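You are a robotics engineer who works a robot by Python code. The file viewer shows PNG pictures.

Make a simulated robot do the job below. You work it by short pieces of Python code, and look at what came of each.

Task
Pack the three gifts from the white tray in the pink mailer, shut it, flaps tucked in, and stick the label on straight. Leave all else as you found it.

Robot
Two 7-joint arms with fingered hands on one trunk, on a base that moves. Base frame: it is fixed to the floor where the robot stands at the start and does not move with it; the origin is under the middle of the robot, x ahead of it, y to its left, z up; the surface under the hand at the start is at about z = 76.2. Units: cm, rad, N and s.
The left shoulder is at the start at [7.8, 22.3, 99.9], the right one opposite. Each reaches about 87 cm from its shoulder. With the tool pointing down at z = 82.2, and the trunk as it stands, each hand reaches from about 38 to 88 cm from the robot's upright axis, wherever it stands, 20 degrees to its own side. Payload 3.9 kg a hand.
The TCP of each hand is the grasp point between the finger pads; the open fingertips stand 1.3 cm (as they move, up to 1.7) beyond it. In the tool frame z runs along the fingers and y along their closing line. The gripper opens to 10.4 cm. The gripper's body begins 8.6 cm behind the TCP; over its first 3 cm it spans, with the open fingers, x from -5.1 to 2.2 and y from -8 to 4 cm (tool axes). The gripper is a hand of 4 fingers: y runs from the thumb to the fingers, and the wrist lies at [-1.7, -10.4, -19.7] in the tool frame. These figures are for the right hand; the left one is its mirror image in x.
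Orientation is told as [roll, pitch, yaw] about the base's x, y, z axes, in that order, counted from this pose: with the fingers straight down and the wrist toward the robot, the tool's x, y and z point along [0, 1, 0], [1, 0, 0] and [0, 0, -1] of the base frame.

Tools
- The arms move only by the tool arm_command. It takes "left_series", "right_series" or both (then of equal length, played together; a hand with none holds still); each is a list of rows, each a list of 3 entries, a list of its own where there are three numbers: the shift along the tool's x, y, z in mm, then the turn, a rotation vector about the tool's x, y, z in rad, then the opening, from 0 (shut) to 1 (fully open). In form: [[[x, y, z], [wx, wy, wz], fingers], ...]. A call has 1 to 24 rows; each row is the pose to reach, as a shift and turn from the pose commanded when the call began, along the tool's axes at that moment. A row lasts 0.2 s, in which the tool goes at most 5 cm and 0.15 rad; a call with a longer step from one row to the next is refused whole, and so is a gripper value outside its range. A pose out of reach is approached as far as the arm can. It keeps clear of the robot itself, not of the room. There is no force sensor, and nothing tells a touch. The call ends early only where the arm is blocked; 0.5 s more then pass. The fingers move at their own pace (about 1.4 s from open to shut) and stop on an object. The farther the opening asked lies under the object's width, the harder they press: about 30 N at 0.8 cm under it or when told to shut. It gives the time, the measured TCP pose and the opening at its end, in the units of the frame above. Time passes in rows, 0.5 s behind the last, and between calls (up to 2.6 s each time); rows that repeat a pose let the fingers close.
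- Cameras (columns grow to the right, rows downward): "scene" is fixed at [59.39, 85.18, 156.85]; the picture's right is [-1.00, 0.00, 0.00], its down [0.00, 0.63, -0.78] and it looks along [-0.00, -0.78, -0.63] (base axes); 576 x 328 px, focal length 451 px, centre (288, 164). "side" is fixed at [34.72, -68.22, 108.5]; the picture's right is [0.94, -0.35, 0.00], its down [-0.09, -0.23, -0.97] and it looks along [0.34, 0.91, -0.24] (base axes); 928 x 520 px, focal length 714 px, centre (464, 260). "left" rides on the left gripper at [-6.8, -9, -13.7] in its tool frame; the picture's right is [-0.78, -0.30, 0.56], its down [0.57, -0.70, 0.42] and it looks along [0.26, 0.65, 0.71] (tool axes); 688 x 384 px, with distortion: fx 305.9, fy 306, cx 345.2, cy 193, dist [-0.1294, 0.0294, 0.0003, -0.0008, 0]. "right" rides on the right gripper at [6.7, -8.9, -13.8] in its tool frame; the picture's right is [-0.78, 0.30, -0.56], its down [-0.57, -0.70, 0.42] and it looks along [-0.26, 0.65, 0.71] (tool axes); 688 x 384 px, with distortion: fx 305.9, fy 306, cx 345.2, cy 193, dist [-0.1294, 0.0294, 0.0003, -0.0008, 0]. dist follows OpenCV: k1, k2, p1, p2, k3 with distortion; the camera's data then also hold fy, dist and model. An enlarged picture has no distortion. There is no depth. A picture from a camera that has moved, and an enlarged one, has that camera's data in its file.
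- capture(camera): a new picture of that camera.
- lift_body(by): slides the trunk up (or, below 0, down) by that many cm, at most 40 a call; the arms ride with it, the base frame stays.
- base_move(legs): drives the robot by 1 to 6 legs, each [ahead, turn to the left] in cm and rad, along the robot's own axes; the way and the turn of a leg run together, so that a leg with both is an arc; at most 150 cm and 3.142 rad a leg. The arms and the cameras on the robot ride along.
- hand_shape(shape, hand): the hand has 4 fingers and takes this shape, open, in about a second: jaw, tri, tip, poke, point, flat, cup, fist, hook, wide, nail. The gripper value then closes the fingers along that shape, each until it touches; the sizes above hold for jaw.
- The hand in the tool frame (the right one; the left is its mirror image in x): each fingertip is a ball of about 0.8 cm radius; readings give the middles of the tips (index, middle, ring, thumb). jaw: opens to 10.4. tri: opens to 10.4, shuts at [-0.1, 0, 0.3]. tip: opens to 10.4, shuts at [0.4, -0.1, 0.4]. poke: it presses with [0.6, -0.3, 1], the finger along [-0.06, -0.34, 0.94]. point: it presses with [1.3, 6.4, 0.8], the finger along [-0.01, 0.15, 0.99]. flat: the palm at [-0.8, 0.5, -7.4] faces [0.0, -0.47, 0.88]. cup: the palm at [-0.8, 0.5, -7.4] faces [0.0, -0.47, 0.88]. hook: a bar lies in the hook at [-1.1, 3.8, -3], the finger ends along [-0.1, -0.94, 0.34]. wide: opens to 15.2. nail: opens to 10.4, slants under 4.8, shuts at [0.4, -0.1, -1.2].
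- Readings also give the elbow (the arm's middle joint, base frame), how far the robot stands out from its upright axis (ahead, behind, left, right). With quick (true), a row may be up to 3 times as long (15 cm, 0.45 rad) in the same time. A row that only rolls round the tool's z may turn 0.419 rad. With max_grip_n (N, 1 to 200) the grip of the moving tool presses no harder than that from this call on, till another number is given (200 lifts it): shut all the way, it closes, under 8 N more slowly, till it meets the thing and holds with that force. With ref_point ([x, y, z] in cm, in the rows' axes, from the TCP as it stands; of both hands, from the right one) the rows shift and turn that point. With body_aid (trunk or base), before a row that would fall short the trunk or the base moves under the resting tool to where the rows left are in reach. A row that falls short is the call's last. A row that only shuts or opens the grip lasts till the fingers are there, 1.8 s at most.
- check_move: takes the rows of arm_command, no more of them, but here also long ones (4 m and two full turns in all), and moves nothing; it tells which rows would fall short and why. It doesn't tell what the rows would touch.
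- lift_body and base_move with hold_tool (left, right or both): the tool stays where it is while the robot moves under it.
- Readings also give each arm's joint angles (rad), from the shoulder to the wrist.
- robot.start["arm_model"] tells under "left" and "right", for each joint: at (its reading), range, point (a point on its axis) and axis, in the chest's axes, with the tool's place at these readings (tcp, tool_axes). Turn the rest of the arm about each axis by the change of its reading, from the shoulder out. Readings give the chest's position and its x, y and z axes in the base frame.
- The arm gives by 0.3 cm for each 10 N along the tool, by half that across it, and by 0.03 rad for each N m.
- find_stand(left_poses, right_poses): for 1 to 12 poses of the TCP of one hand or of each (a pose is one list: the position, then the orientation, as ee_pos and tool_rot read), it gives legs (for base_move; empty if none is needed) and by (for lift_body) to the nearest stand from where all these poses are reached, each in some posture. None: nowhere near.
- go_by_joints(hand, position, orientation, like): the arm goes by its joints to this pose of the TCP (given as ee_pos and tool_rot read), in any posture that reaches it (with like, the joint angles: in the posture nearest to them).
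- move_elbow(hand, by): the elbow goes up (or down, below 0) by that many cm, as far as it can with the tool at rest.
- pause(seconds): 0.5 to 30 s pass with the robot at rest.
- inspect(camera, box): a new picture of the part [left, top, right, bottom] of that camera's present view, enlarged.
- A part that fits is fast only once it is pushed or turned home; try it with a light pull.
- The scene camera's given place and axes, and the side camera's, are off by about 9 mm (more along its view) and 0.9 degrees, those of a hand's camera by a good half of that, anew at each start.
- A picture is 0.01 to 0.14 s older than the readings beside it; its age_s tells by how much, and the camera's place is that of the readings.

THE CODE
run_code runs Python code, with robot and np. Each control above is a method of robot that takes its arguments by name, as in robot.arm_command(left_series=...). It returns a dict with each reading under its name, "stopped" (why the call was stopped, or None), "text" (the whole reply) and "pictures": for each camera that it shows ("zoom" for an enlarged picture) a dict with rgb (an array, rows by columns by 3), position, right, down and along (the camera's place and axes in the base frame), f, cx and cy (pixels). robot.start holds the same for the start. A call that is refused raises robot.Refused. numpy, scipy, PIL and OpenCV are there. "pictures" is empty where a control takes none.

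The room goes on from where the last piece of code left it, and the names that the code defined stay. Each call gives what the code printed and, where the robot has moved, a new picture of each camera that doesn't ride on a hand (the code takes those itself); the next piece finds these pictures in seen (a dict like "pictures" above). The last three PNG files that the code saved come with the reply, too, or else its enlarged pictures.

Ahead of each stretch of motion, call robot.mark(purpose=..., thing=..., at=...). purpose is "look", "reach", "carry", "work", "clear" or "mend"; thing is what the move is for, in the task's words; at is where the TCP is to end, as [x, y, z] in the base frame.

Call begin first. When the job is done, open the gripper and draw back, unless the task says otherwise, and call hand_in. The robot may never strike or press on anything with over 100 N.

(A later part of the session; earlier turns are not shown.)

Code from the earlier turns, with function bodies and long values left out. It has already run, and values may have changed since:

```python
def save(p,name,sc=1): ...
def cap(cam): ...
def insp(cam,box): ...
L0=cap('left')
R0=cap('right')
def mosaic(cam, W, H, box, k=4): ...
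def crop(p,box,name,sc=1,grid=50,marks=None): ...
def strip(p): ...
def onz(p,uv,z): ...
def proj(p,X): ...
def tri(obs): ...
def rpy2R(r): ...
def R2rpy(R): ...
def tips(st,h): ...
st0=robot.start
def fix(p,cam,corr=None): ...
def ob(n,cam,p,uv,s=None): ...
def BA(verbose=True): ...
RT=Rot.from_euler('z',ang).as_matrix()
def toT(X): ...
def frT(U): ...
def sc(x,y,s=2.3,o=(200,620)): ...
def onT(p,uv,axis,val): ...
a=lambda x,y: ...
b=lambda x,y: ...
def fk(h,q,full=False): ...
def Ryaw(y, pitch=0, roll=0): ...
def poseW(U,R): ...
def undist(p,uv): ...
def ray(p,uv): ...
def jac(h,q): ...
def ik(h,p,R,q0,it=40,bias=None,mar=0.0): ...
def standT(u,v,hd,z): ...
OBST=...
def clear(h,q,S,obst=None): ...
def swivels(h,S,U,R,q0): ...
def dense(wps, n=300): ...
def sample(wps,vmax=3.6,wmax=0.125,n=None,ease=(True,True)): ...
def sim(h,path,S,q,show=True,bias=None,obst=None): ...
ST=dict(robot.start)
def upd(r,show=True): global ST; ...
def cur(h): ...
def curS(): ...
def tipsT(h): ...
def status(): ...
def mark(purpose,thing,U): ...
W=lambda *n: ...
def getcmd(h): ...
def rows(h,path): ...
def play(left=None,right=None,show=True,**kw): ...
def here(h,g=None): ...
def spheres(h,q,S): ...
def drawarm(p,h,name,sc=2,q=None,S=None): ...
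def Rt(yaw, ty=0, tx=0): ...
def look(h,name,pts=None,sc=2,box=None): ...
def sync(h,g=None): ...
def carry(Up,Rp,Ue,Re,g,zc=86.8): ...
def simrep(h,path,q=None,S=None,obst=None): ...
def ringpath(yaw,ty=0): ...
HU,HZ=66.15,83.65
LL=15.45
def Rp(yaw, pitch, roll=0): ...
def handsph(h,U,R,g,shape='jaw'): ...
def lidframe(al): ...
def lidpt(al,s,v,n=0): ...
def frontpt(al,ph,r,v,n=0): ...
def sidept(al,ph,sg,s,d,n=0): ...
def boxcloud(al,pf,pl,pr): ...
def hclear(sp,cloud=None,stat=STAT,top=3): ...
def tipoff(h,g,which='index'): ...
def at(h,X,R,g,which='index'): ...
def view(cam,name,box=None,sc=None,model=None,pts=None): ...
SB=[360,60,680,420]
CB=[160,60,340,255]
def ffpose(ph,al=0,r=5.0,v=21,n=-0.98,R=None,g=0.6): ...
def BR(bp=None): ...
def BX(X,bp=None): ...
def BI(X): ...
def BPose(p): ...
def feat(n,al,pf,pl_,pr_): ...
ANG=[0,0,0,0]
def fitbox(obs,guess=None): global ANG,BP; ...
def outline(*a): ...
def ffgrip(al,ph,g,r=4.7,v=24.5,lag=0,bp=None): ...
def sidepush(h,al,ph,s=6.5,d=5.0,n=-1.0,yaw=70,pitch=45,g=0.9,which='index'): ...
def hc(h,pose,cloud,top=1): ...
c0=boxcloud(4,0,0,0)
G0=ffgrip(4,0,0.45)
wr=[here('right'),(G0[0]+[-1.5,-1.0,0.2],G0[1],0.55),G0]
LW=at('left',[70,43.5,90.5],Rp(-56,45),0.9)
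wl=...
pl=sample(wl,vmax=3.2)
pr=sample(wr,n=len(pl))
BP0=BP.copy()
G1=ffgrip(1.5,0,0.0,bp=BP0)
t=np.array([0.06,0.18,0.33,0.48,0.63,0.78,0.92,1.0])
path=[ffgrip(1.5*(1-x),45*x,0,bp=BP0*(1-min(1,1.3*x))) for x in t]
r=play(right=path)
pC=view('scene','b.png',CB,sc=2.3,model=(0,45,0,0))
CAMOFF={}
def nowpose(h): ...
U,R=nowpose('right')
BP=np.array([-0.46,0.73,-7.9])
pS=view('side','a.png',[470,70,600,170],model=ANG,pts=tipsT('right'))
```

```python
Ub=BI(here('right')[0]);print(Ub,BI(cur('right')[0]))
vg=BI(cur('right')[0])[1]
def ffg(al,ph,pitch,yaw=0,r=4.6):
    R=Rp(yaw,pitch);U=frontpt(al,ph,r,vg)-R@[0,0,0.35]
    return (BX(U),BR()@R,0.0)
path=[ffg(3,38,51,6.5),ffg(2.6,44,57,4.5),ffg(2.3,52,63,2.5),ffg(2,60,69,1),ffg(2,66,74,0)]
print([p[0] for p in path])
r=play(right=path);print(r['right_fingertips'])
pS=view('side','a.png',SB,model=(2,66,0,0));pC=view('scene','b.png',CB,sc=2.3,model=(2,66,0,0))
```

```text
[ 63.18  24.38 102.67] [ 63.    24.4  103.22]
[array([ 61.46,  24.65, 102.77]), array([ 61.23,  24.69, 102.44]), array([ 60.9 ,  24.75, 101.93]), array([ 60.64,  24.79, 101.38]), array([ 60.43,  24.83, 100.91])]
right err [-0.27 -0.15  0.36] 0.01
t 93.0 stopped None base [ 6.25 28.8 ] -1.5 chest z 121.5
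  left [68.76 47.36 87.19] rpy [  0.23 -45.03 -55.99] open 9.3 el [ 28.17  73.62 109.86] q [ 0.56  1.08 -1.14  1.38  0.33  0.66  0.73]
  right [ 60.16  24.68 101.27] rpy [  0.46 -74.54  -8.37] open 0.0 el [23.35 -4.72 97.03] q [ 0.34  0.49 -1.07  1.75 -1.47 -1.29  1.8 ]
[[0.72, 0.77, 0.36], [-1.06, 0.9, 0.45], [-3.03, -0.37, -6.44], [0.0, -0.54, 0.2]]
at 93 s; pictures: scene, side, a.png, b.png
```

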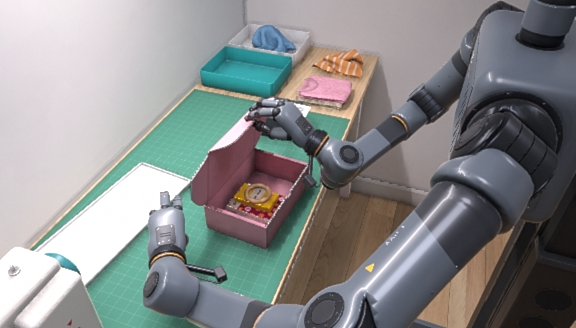

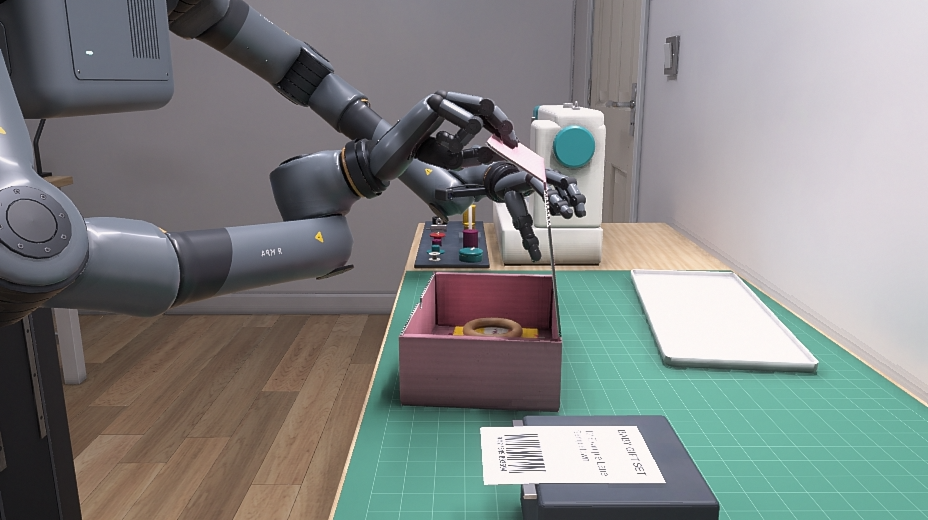

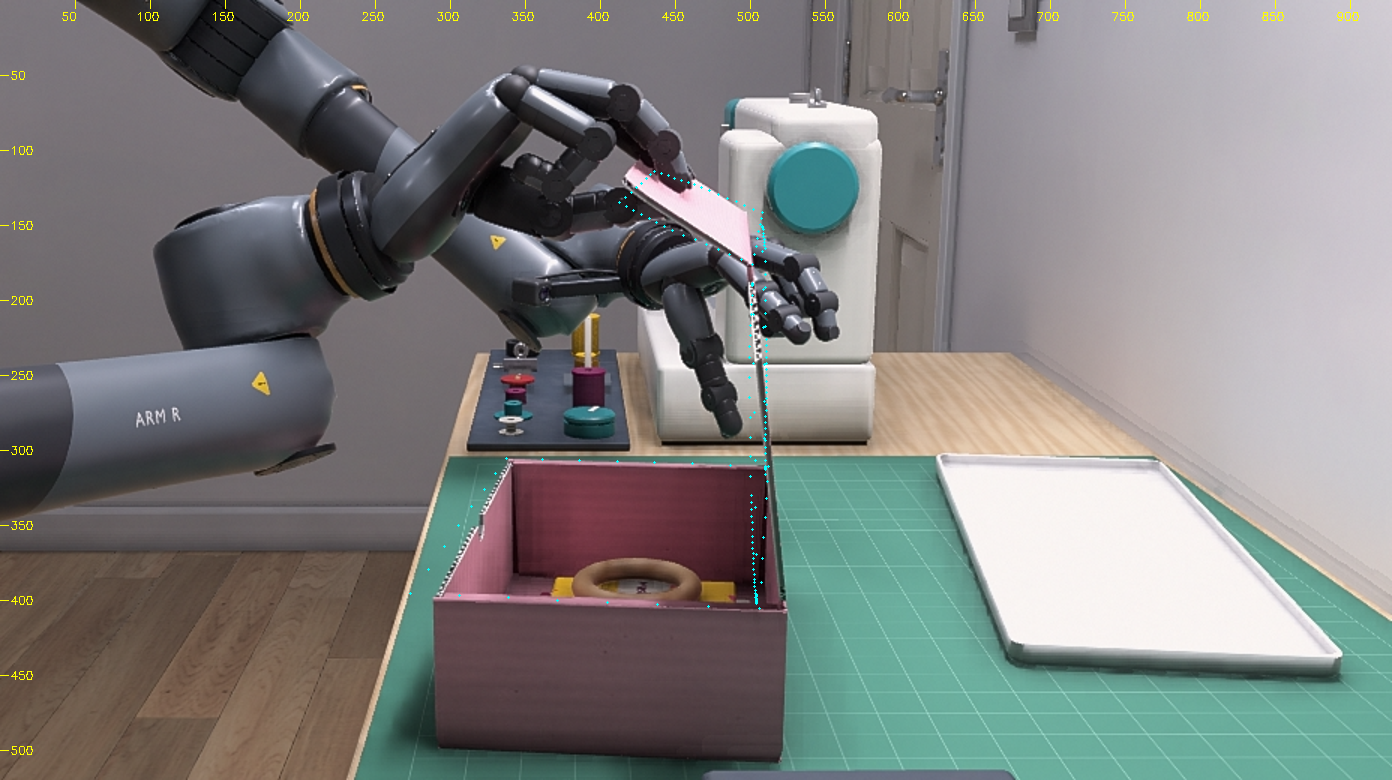

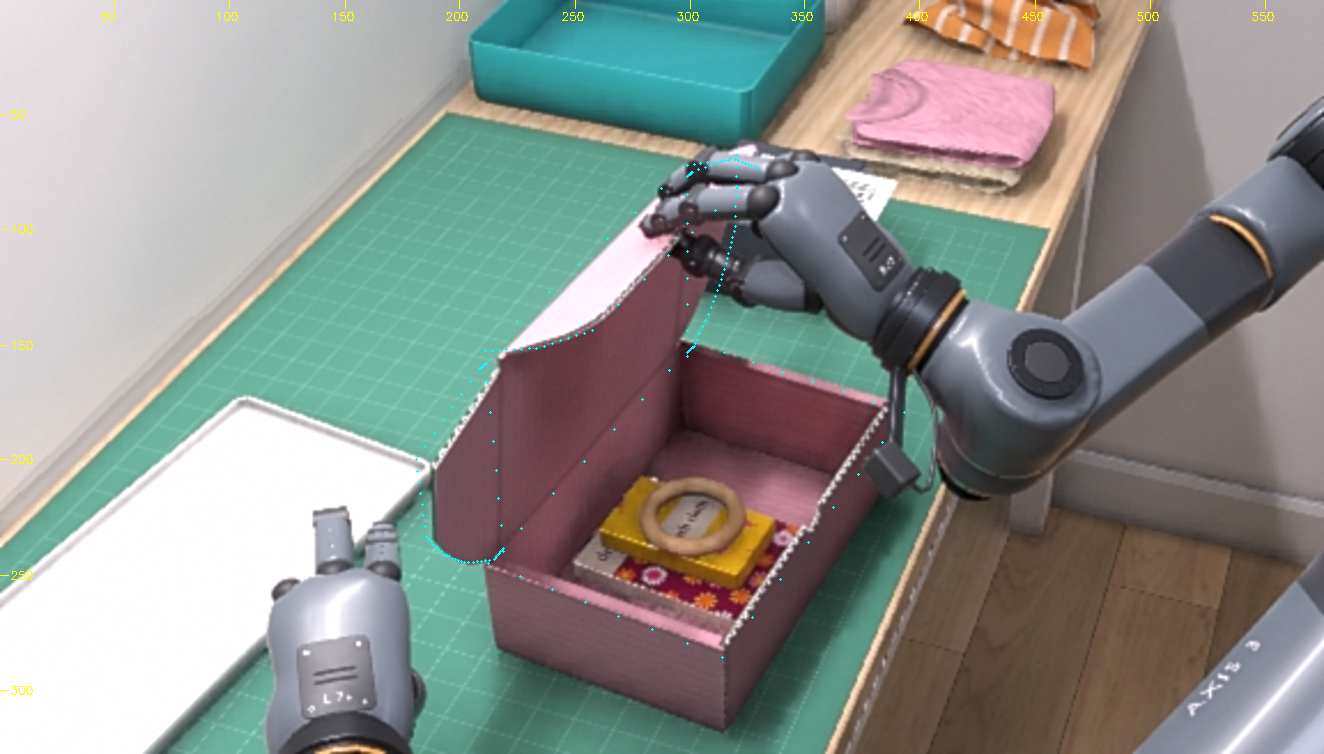

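```python
fitbox([(pS,1.5,dict(FRt=(434,598),BRt=(787,608),FLt=(510,460),FRb=(438,745),BRb=(781,760),lidR=(751,265),ffR=(624,178))),(pC,2.3,dict(FLt=(724,647),FLb=(724,729),BLt=(485,566),lidL=(499,358),lfT=(434,466),BRt=(681,341)))],[5,50,0,0])
Ut=BI(cur('right')[0]+cur('right')[1]@[0,0,0.35]);print(Ut,BI(tipsT('right')))
c=lidpt(ANG[0],LL,Ut[1]);print(np.hypot(*(Ut-c)[[0,2]]),np.degrees(np.arctan2(c[0]-Ut[0],Ut[2]-c[2])))
vg=Ut[1]
path=[ffg(4,62,77,-2),ffg(2,72,80,-1),ffg(0.5,82,83,0),ffg(0,92,85,0)]
print([p[0] for p in path])
q=sim('right',path,curS(),np.array(ST['right_joint angles']),obst={'table':OBST['table'],'front':OBST['front']})
```

```text
BP [ 0.26  0.45 -5.92] ANG [ 6.9  49.53  0.73  0.  ] res [-0.01  0.02 -0.03  0.07 -0.05  0.03  0.07  0.11 -0.02  0.12 -0.11  0.1   0.16  0.1  -0.06  0.14  0.1   0.26 -0.04 -0.17  0.01  0.03 -0.01  0.03
 -0.05 -0.16]
[ 60.33  24.38 101.18] [[ 60.57  25.09 101.92]
 [ 60.63  23.31 102.02]
 [ 53.59  21.58 102.62]
 [ 60.05  24.39 100.7 ]]
4.523937005984875 61.0661326628835
[array([ 60.69,  24.62, 101.01]), array([ 61.  ,  24.58, 100.42]), array([61.27, 24.55, 99.74]), array([61.36, 24.54, 98.97])]
[ 60.69  24.62 101.01] el [23.97 -4.7  97.15] q [ 0.35  0.5  -1.08  1.71 -1.51 -1.31  1.85] e0.0 (7.3, 'fore', 'front')
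[ 61.    24.58 100.42] el [24.42 -4.88 97.44] q [ 0.37  0.51 -1.1   1.65 -1.56 -1.32  1.93] e0.0 (5.8, 'fore', 'front')
[61.27 24.55 99.74] el [24.88 -4.9  97.68] q [ 0.39  0.51 -1.11  1.59 -1.62 -1.34  2.01] e0.0 (4.4, 'fore', 'front')
[61.36 24.54 98.97] el [25.14 -4.55 97.64] q [ 0.4   0.5  -1.12  1.54 -1.65 -1.36  2.06] e0.0 (3.6, 'fore', 'front')
at 93 s; pictures: none, as the robot has not moved
```

```python
r=play(right=path);print(r['right_fingertips'])
pS=view('side','a.png',SB,model=(0,90,0,0));pC=view('scene','b.png',CB,sc=2.3,model=(0,90,0,0))
```

```text
right err [-0.12  0.07  0.14] 0.011
t 94.5 stopped None base [ 6.25 28.8 ] -1.4 chest z 121.5
  left [68.75 47.4  87.18] rpy [  0.06 -44.86 -55.99] open 9.3 el [ 28.17  73.62 109.86] q [ 0.56  1.08 -1.14  1.38  0.33  0.66  0.73]
  right [61.24 24.61 99.11] rpy [ -1.89 -85.37  -3.56] open 0.0 el [25.06 -4.66 97.8 ] q [ 0.4   0.5  -1.12  1.55 -1.66 -1.36  2.06]
[[0.73, 0.7, 0.46], [-1.06, 0.76, 0.45], [-3.03, -0.37, -6.44], [0.02, -0.63, 0.16]]
at 94 s; pictures: scene, side, a.png, b.png
```

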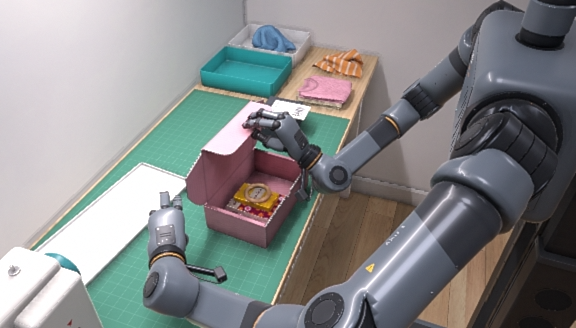

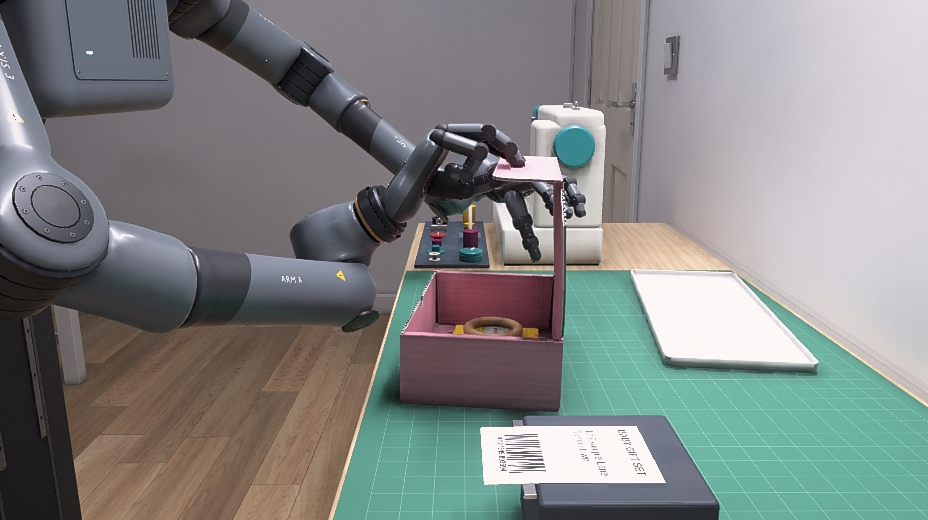

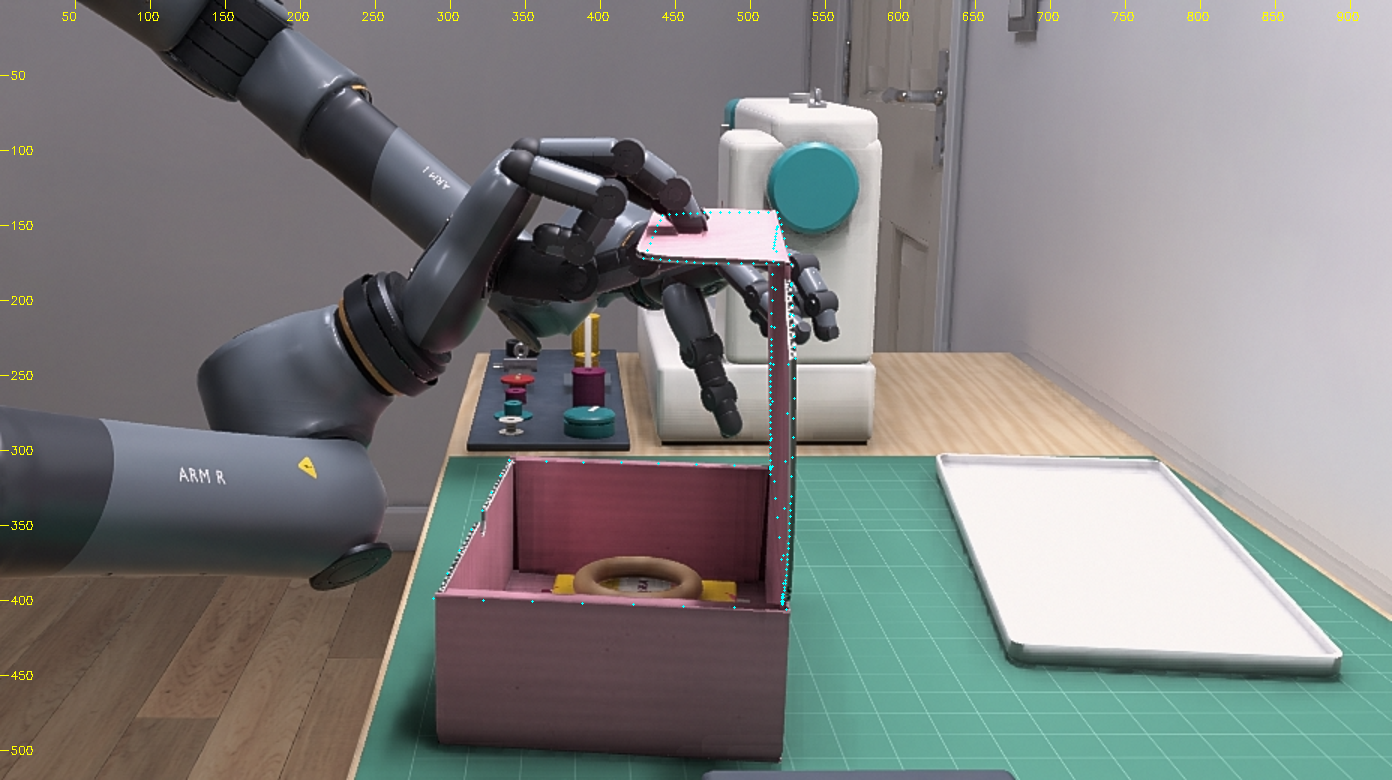

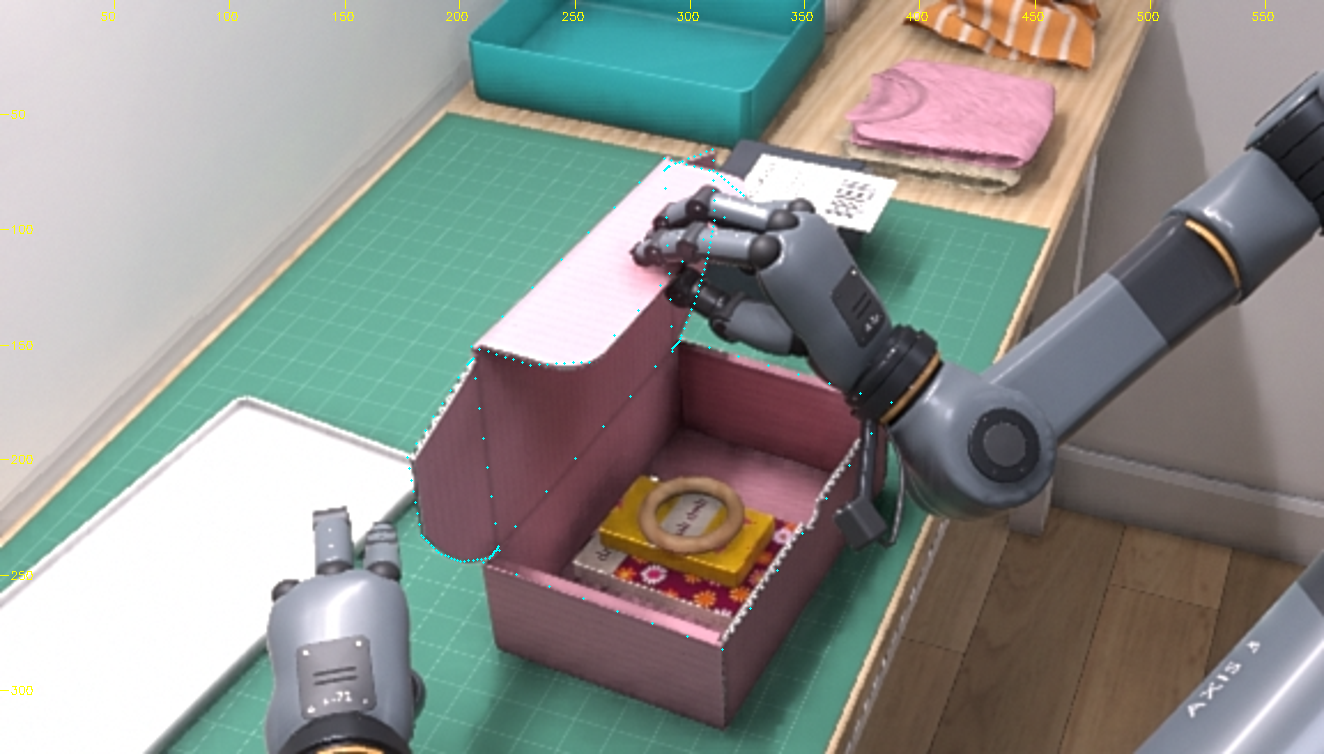

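```python
fitbox([(pS,1.5,dict(FRt=(436,593),BRt=(790,609),FLt=(511,458),FRb=(439,742),BRb=(782,760),lidR=(787,262),ffR=(638,254))),(pC,2.3,dict(FLt=(722,645),FLb=(722,728),BLt=(485,566),lidL=(474,348),lfT=(413,461),BRt=(680,340)))],[0,88,0,0])
PSI,PIT,GS=25,60,0.8
def sq(h,ph,al=0,s=8.6,extra=0.0,du=0.0):
    sg=1 if h=='left' else -1
    if ph<65:
        X=sidept(0,ph,sg,s,6.6)+[2.05,sg*0.05,0]
    else: X=sidept(0,ph,sg,s,4.7,-0.95)
    X=X+[du,-sg*extra,0]
    e,m=lidframe(al);X=np.array([HU,X[1],HZ])+(X[2]-HZ)*e+(HU-X[0])*m
    return BPose(at(h,X,Rp(-sg*PSI,PIT),GS))
for ph in (0,20,45,65,93):
    c=boxcloud(0,65,ph,ph);print(ph,hc('left',sq('left',ph),c,3),hc('right',sq('right',ph),c,3))
c=boxcloud(45,65,93,93);print(hc('left',sq('left',93,45,10),c,3),hc('right',sq('right',93,45,10),c,3))
PL0=sq('left',0,extra=-1.2);PR0=sq('right',0,extra=-1.2)
U,R,_=here('right')
wr=[(U,R,0),(U+[-1.2,0,0.9],R,0.4),(U+[-5.5,-1,1.0],BR()@Rp(0,80),0.6),(np.array([53,12,94]),BR()@Rp(12,68),0.8),(PR0[0]+[-2.5,-1.8,0.3],PR0[1],GS),PR0]
pr=sample(wr,vmax=3.2)
wl=[here('left'),(PL0[0]+[1.5,2.5,0],BR()@Rp(-35,55),0.85),PL0];pl=sample(wl,n=len(pr))
c=boxcloud(0,65,0,0)
print([hc('right',x,c)[0] for x in pr]);print([hc('left',x,c)[0] for x in pl])
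ob_={k:OBST[k] for k in('table','sew','wheel','front','wl','wr','disp')}
ql=simrep('left',pl,obst=ob_);qr=simrep('right',pr,obst=ob_)
for h,q in(('left',ql),('right',qr)): simrep(h,[sq(h,a) for a in range(0,94,10)]+[sq(h,93,a,10) for a in range(5,50,8)],q,obst=ob_)
```

```text
BP [ 0.35  0.49 -5.95] ANG [ 1.23 87.02  1.63  0.  ] res [-0.02  0.24 -0.09  0.01 -0.02  0.15  0.1   0.24  0.01  0.11 -0.05  0.13  0.05  0.   -0.05  0.25  0.12  0.32 -0.14 -0.18 -0.02  0.08  0.04 -0.11
 -0.06 -0.09]
0 [(-0.1, 'index', 'lf'), (6.3, 'index_tip', 'lid'), (6.8, 'thumb_tip', 'table')] [(-0.1, 'index', 'rf'), (5.4, 'flange', 'label'), (6.0, 'thumb', 'disp')]
20 [(-0.1, 'index', 'lf'), (5.6, 'index_tip', 'lid'), (6.8, 'thumb_tip', 'table')] [(-0.1, 'index', 'rf'), (5.4, 'index_tip', 'lid'), (6.8, 'thumb', 'disp')]
45 [(-0.1, 'index', 'lf'), (4.7, 'index_tip', 'lid'), (5.6, 'thumb_tip', 'wl')] [(-0.1, 'index', 'rf'), (4.5, 'index_tip', 'lid'), (5.7, 'thumb_tip', 'wr')]
65 [(-0.2, 'index', 'lf'), (3.8, 'thumb_tip', 'wl'), (4.0, 'index_tip', 'lid')] [(-0.2, 'index', 'rf'), (3.8, 'thumb_tip', 'wr'), (3.9, 'index_tip', 'lid')]
93 [(0.0, 'index_tip', 'lf'), (1.6, 'thumb_tip', 'wl'), (3.8, 'middle_tip', 'lid')] [(0.0, 'index_tip', 'rf'), (1.7, 'thumb_tip', 'wr'), (3.7, 'middle_tip', 'lid')]
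[(0.0, 'index_tip', 'lf'), (1.6, 'thumb_tip', 'wl'), (1.8, 'thumb_tip', 'front')] [(0.0, 'index_tip', 'rf'), (1.7, 'thumb_tip', 'wr'), (1.8, 'thumb_tip', 'front')]
[(-1.0, 'middle', 'ff'), (-0.9, 'index', 'ff'), (-0.8, 'index_tip', 'ff'), (-0.1, 'index_tip', 'ff'), (1.2, 'middle_tip', 'ff'), (3.2, 'middle_tip', 'ff'), (3.4, 'middle_tip', 'ff'), (3.3, 'middle_tip', 'ff'), (3.7, 'middle_tip', 'ff'), (4.8, 'index_tip', 'ff'), (5.7, 'thumb_tip', 'wr'), (5.9, 'middle_tip', 'rf'), (4.4, 'index_tip', 'rf'), (2.9, 'index_tip', 'rf'), (2.1, 'index_tip', 'rf'), (1.2, 'index', 'rf'), (0.9, 'index', 'rf')]
[(1.2, 'index', 'lf'), (1.6, 'index', 'lf'), (2.0, 'index', 'lf'), (2.3, 'index', 'lf'), (2.6, 'index', 'lf'), (2.9, 'index', 'lf'), (3.1, 'index', 'lf'), (3.2, 'index', 'lf'), (3.3, 'index', 'lf'), (3.4, 'index', 'lf'), (3.4, 'index', 'lf'), (3.2, 'index', 'lf'), (2.8, 'index', 'lf'), (2.3, 'index', 'lf'), (1.6, 'index', 'lf'), (1.0, 'index', 'lf'), (0.9, 'index', 'lf')]
17 rows; min clear (6.3, 'wrist', 'sew') row 0 max err 0.00 min margin 0.87 j4 row 16 min|q6| 0.34 end el [17.82 67.65 98.04] [ 0.04  0.67 -0.53  1.64  0.5   0.34  0.1 ] end clear (7.9, 'wrist', 'table')
17 rows; min clear (3.7, 'fore', 'front') row 0 max err 1.87 min margin 0.00 j7 row 14 min|q6| 0.91 end el [ 25.63 -18.78 114.36] [ 0.71  1.24 -1.56  1.52 -1.58 -1.    3.  ] end clear (5.0, 'thumb', 'disp')
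16 rows; min clear (4.4, 'thumb', 'table') row 15 max err 0.00 min margin 0.57 j4 row 11 min|q6| 0.20 end el [ 6.72 64.39 96.52] [-0.32  0.53 -0.56  1.85  0.38  0.39 -0.09] end clear (4.4, 'thumb', 'table')
16 rows; min clear (3.6, 'thumb', 'wr') row 9 max err 0.00 min margin 0.04 j7 row 0 min|q6| 0.99 end el [ 23.21 -17.77 109.25] [ 0.51  1.13 -1.62  1.7  -1.56 -1.2   2.67] end clear (3.7, 'palm', 'front')
at 94 s; pictures: none, as the robot has not moved
```

```python
qR=np.array(ST['right_joint angles']);S=curS();U,R,_=here('right')
def trial(mid):
    wr=[(U,R,0),(U+[-1.2,0,0.9],R,0.4),(U+[-5.0,-0.5,1.2],BR()@Rp(3,76),0.6)]+mid+[(PR0[0]+[-2.5,-1.8,0.3],PR0[1],GS),PR0]
    pr=sample(wr,vmax=3.4,wmax=0.135);q=qR.copy();mx=0;me=0;qs=[]
    for x in pr:
        q2,e=ik('right',S[1].T@(x[0]-S[0]),S[1].T@x[1],q,it=15);mx=max(mx,np.abs(q2-q).max());me=max(me,e);q=q2;qs.append(q)
    return pr,qs,mx,me
out=[]
for y1 in(20,35,50):
  for p1 in(25,40,55):
    for v1 in(16,9):
        pr,qs,mx,me=trial([(np.array([54.5,v1,95 if v1>12 else 92]),Rp(y1,p1),0.75)])
        print(y1,p1,v1,len(pr),'maxstep %.2f err %.1f'%(mx,me),qs[-1],S[0]+S[1]@fk('right',qs[-1],True)[2][3])
```

```text
20 25 16 21 maxstep 0.63 err 0.0 [-0.14  0.03  0.13  1.52 -1.03  0.61  1.07] [11.12  5.06 92.51]
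20 25 9 21 maxstep 0.68 err 0.0 [-0.11 -0.05  0.22  1.51 -1.16  0.68  1.12] [11.87  7.18 92.46]
20 40 16 20 maxstep 0.90 err 1.6 [ 0.8   1.24 -1.68  1.52 -1.53 -1.04  3.  ] [ 26.74 -18.48 115.28]
20 40 9 18 maxstep 0.93 err 1.8 [ 0.77  1.24 -1.64  1.52 -1.55 -1.03  3.  ] [ 26.36 -18.6  114.97]
20 55 16 18 maxstep 0.71 err 1.7 [ 0.79  1.24 -1.67  1.52 -1.53 -1.04  3.  ] [ 26.64 -18.51 115.2 ]
20 55 9 17 maxstep 0.71 err 2.0 [ 0.74  1.24 -1.59  1.52 -1.56 -1.01  3.  ] [ 25.96 -18.7  114.65]
35 25 16 23 maxstep 0.36 err 0.0 [-0.15  0.13  0.03  1.54 -0.85  0.53  0.97] [10.44  2.57 92.77]
35 25 9 22 maxstep 0.32 err 0.0 [-0.15  0.13  0.03  1.54 -0.84  0.53  0.97] [10.43  2.54 92.77]
35 40 16 21 maxstep 0.46 err 1.6 [ 0.66  1.24 -1.49  1.52 -1.61 -0.97  3.  ] [ 24.99 -18.9  113.83]
35 40 9 20 maxstep 0.92 err 24.8 [ 0.79  1.24 -1.67  1.52 -1.53 -1.04  3.  ] [ 26.73 -18.49 115.27]
35 55 16 20 maxstep 0.35 err 1.7 [ 0.67  1.24 -1.5   1.52 -1.61 -0.97  3.  ] [ 25.09 -18.89 113.91]
35 55 9 18 maxstep 0.98 err 8.8 [ 0.75  1.24 -1.61  1.52 -1.56 -1.02  3.  ] [ 26.16 -18.65 114.81]
50 25 16 25 maxstep 0.40 err 0.0 [-0.17  0.28 -0.12  1.59 -0.5   0.41  0.76] [ 9.78 -1.23 93.59]
50 25 9 25 maxstep 0.34 err 0.0 [-0.16  0.15  0.01  1.54 -0.81  0.52  0.96] [10.35  2.17 92.83]
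50 40 16 22 maxstep 1.67 err 9.2 [ 0.79  1.24 -1.67  1.52 -1.53 -1.04  3.  ] [ 26.69 -18.5  115.24]
50 40 9 22 maxstep 1.59 err 88.4 [ 0.79  1.24 -1.67  1.52 -1.53 -1.04  3.  ] [ 26.73 -18.49 115.27]
50 55 16 21 maxstep 1.62 err 17.3 [-1.15  2.57  0.25  1.94 -0.98 -1.13  3.  ] [ 28.44 -12.89 134.01]
50 55 9 21 maxstep 2.73 err 17.0 [-1.15  2.57  0.25  1.94 -0.98 -1.13  3.  ] [ 28.44 -12.89 134.01]
at 94 s; pictures: none, as the robot has not moved
```

```python
PR1=sq('right',0,extra=-2.2);PL1=sq('left',0,extra=-2.2)
wr=[(U,R,0),(U+[-1.2,0,1.0],R,0.4),(U+[-5.5,-0.5,1.0],BR()@Rp(3,72),0.6),(np.array([52.5,10,93.5]),Rp(32,21),0.75),(PR1[0]+[-3.5,-1.2,0.8],BR()@Rp(28,52),GS),PR1]
pr=sample(wr,vmax=3.6,wmax=0.14);pl=sample([here('left'),(PL1[0]+[1.0,1.5,0],BR()@Rp(-35,55),0.85),PL1],n=len(pr))
print(len(pr),[hc('right',x,c)[0][0] for x in pr],min(hc('left',x,c)[0] for x in pl));simrep('right',pr,obst=ob_)
mark('reach','pink mailer side flaps',PR1[0])
r=play(left=pl,right=pr)
pS=view('side','a.png',SB,model=(0,65,0,0));pC=view('scene','b.png',CB,sc=2.3,model=(0,65,0,0))
```

```text
22 [-1.0, -0.9, -0.8, -0.1, 0.8, 2.1, 2.5, 2.3, 2.1, 1.9, 2.1, 2.1, 2.3, 2.3, 4.3, 5.7, 4.2, 3.6, 2.9, 2.4, 2.0, 1.8] (1.2, 'index', 'lf')
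22 rows; min clear (3.7, 'fore', 'front') row 0 max err 0.01 min margin 0.11 j4 row 12 min|q6| 0.01 end el [10.15  0.71 93.1 ] [-0.16  0.2  -0.01  1.54 -0.73  0.5   0.92] end clear (4.5, 'thumb', 'disp')
left err [0.03 0.04 0.07] 0.003
right err [ 0.14 -0.1   0.06] 0.003
t 99.2 stopped None base [ 6.25 28.8 ] -1.4 chest z 121.67
  left [68.74 46.75 88.23] rpy [ -0.23 -59.93 -30.66] open 8.57 el [18.07 68.22 98.56] q [ 0.05  0.7  -0.53  1.64  0.53  0.36  0.11]
  right [64.3   2.98 88.22] rpy [ -0.23 -59.93  19.3 ] open 8.37 el [10.28 -0.48 93.06] q [-0.16  0.25 -0.06  1.55 -0.63  0.47  0.86]
at 99 s; pictures: scene, side, a.png, b.png
```

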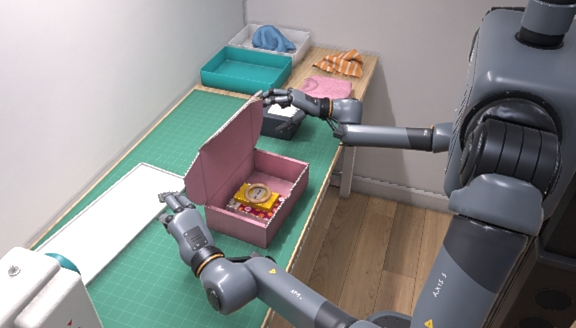

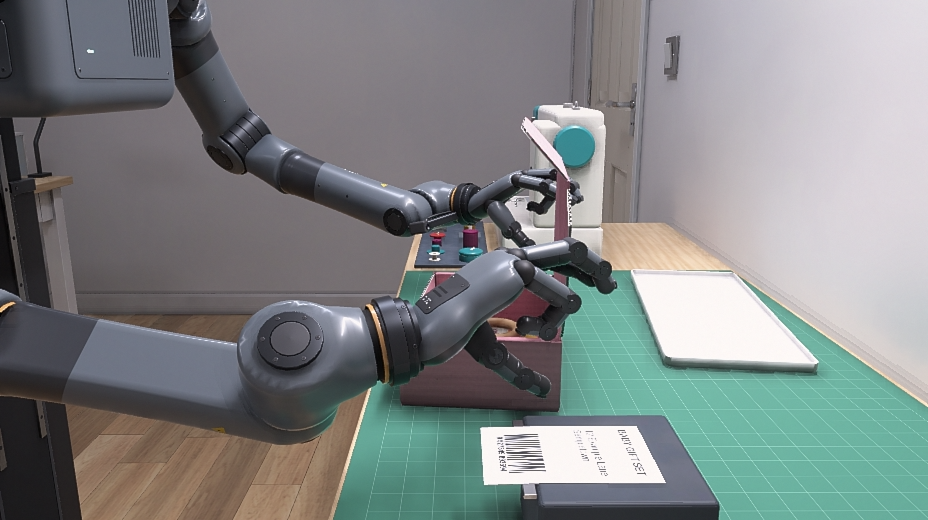

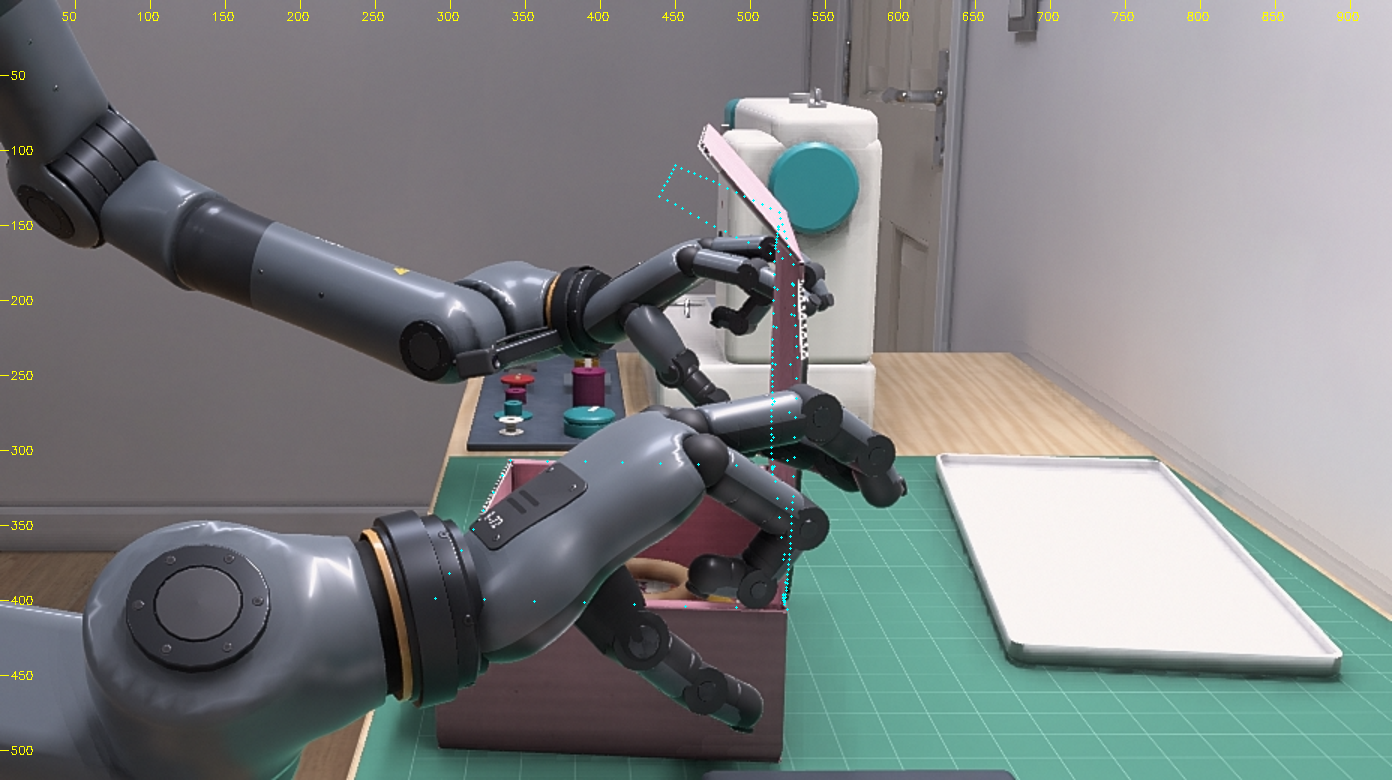

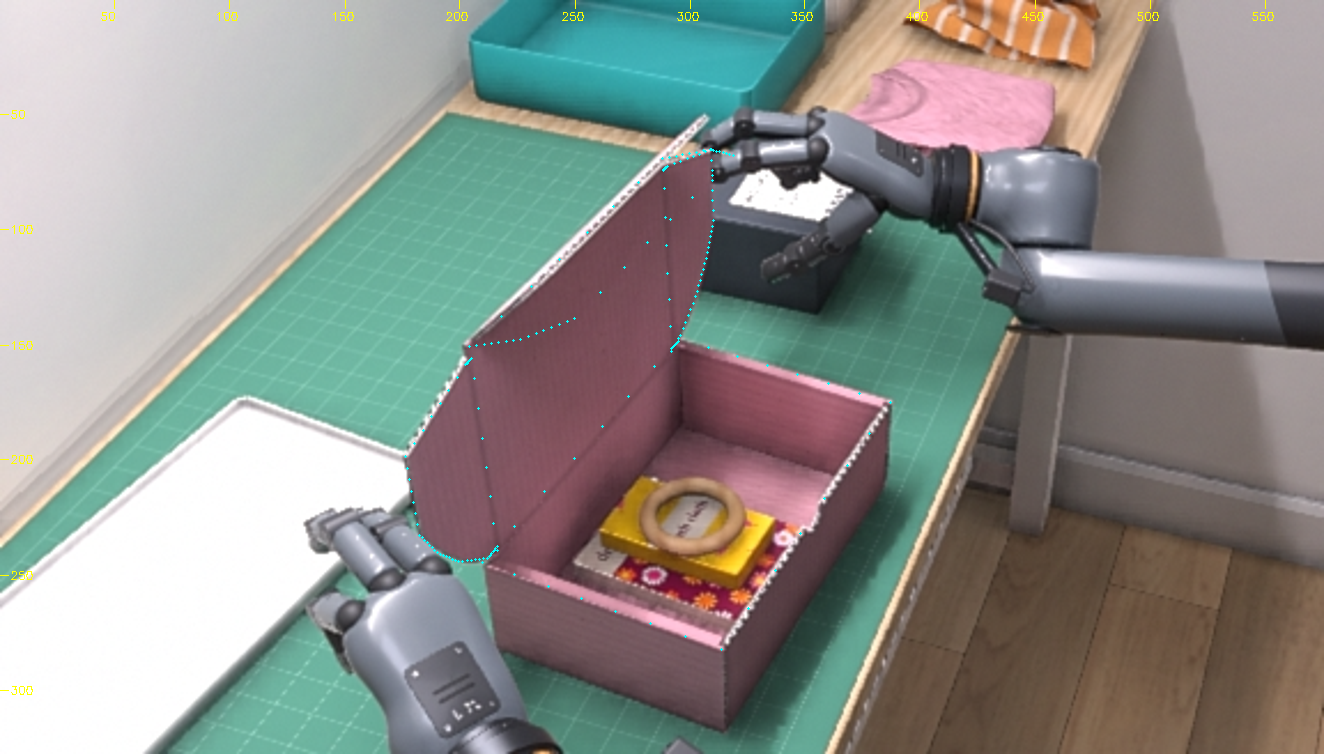

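```python
fitbox([(pS,1.5,dict(BRt=(787,609),FRb=(439,746),BRb=(781,760),lidR=(802,262),ffR=(698,146),rfT=(806,358))),(pC,2.3,dict(FLt=(724,647),FLb=(724,730),BLt=(487,566),lidL=(464,346),lfT=(404,456),BRt=(681,341),FRt=(891,401)))],[-1,42,0,0])
pL=view('left','a.png',model=ANG,pts=tipsT('left'));pR=view('right','b.png',model=ANG,pts=tipsT('right'))
print(BI(tipsT('left')),BI(tipsT('right')))
```

```text
BP [ 0.25  0.46 -5.78] ANG [-1.22 43.38 -0.29 -0.99] res [-0.01  0.02  0.03  0.08  0.    0.12 -0.09  0.13  0.16  0.18 -0.    0.   -0.02  0.14  0.15  0.2  -0.14 -0.15  0.08  0.04  0.01 -0.03 -0.08 -0.15
  0.04  0.11]
[[68.38 45.03 92.28]
 [69.34 47.02 92.3 ]
 [63.08 52.04 90.27]
 [64.31 48.25 83.73]] [[68.48  5.41 92.27]
 [69.36  3.46 92.24]
 [63.06 -1.61 90.38]
 [64.26  2.23 83.75]]
at 99 s; pictures: a.png, b.png
```

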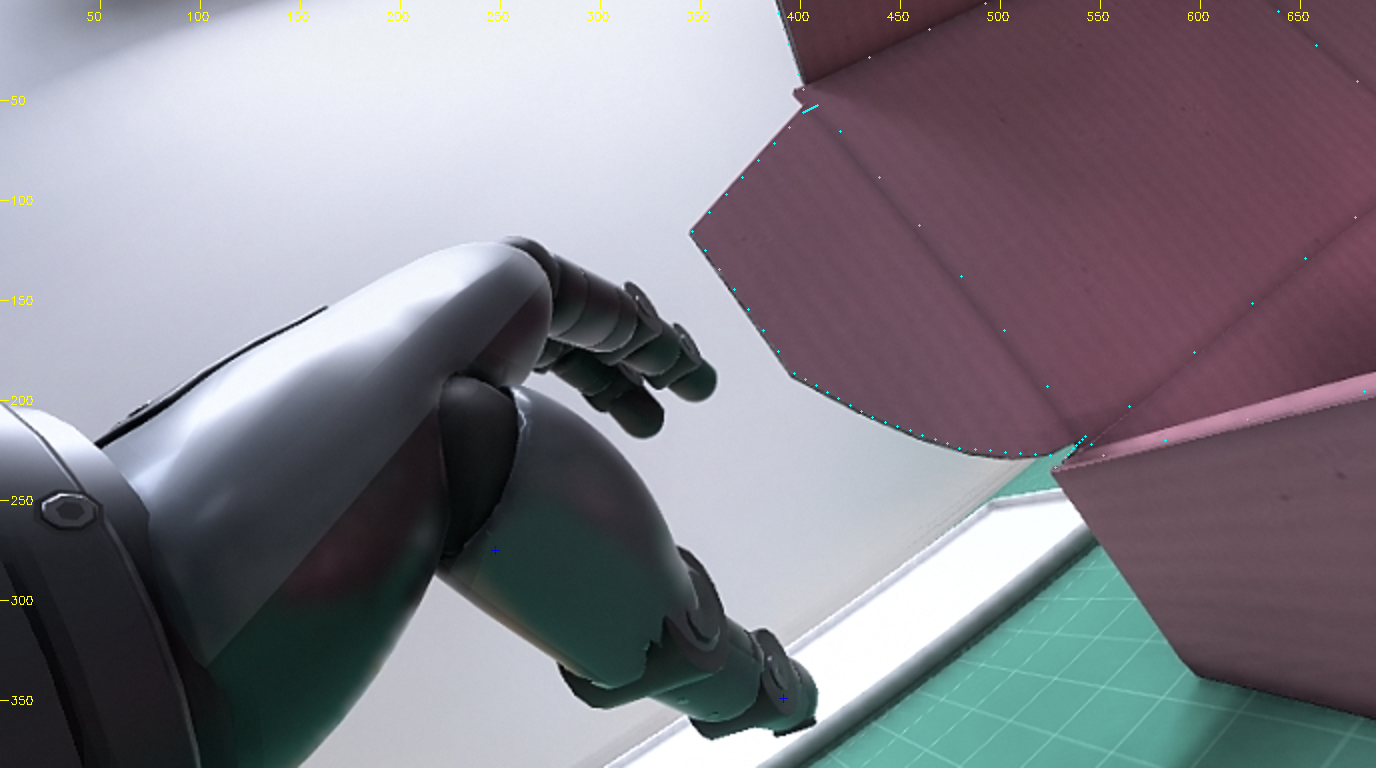

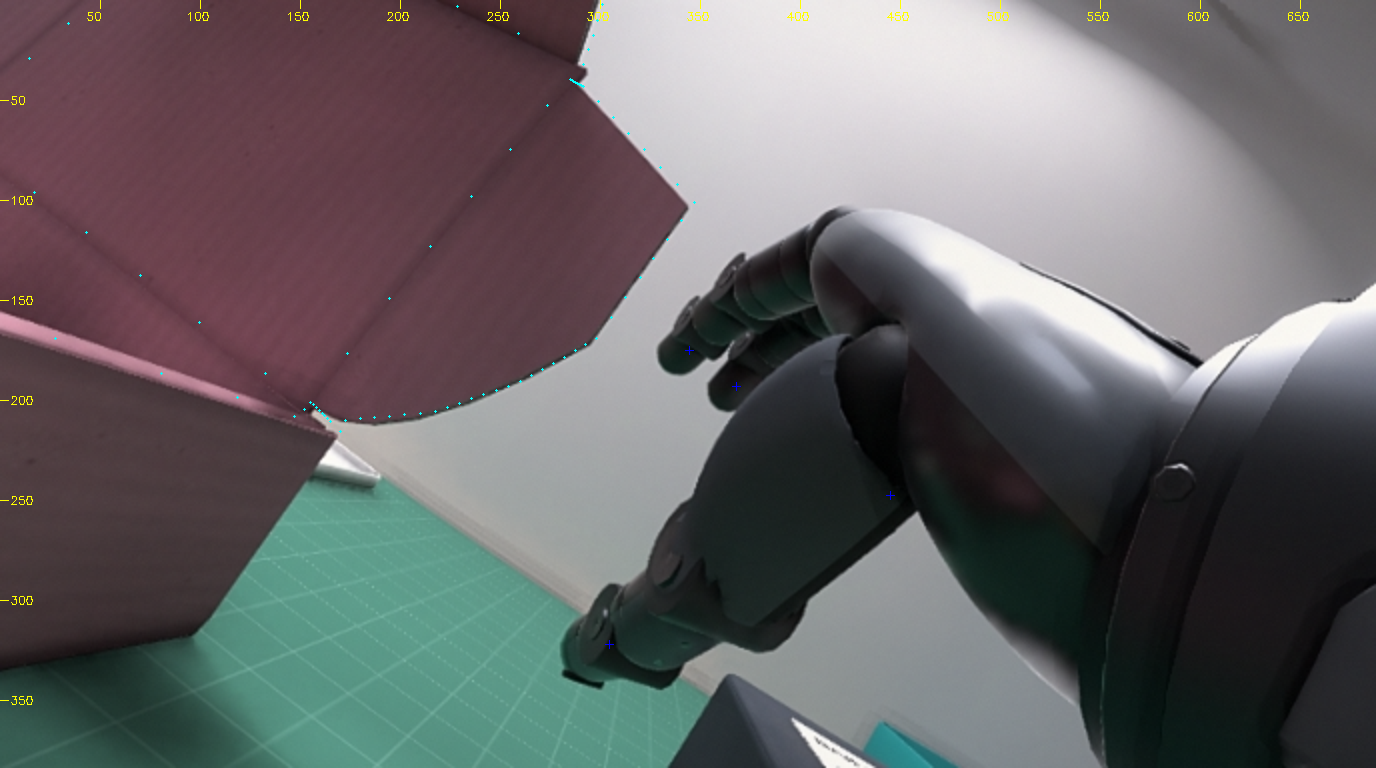

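```python
sync('left');sync('right')
mark('work','pink mailer side flaps',sq('right',93)[0])
seq=[(0,-1.4),(0,-0.5),(2,0.0),(9,0.2),(17,0.3),(27,0.3),(37,0.3),(45,0.3)]
r=play(left=[sq('left',a,extra=e) for a,e in seq],right=[sq('right',a,extra=e) for a,e in seq])
M=(0,43,45,45)
pL=view('left','a.png',model=M,pts=tipsT('left'),sc=1.6);pR=view('right','b.png',model=M,pts=tipsT('right'),sc=1.6);pC=view('scene','c.png',CB,sc=2.3,model=M)
print(r['left_fingertips'],r['right_fingertips'])
```

```text
left err [-0.18  0.11 -0.01] 0.005
right err [ 0.05 -0.12  0.02] 0.006
t 101.2 stopped None base [ 6.25 28.8 ] -1.4 chest z 121.67
  left [63.27 42.88 88.15] rpy [ -0.46 -60.05 -30.26] open 8.5 el [12.87 66.06 97.03] q [-0.12  0.6  -0.49  1.82  0.46  0.28  0.  ]
  right [59.98  7.83 88.18] rpy [  0.69 -59.99  18.5 ] open 8.38 el [ 5.41  2.73 93.65] q [-0.32  0.15 -0.13  1.71 -0.68  0.43  0.8 ]
[[-1.07, 5.01, 0.38], [1.1, 4.94, 0.4], [3.0, -0.72, -5.33], [0.1, -5.03, 0.3]] [[1.14, 5.07, 0.42], [-1.07, 4.92, 0.47], [-3.02, -0.63, -5.39], [-0.03, -5.01, 0.27]]
at 101 s; pictures: scene, side, a.png, b.png, c.png
```

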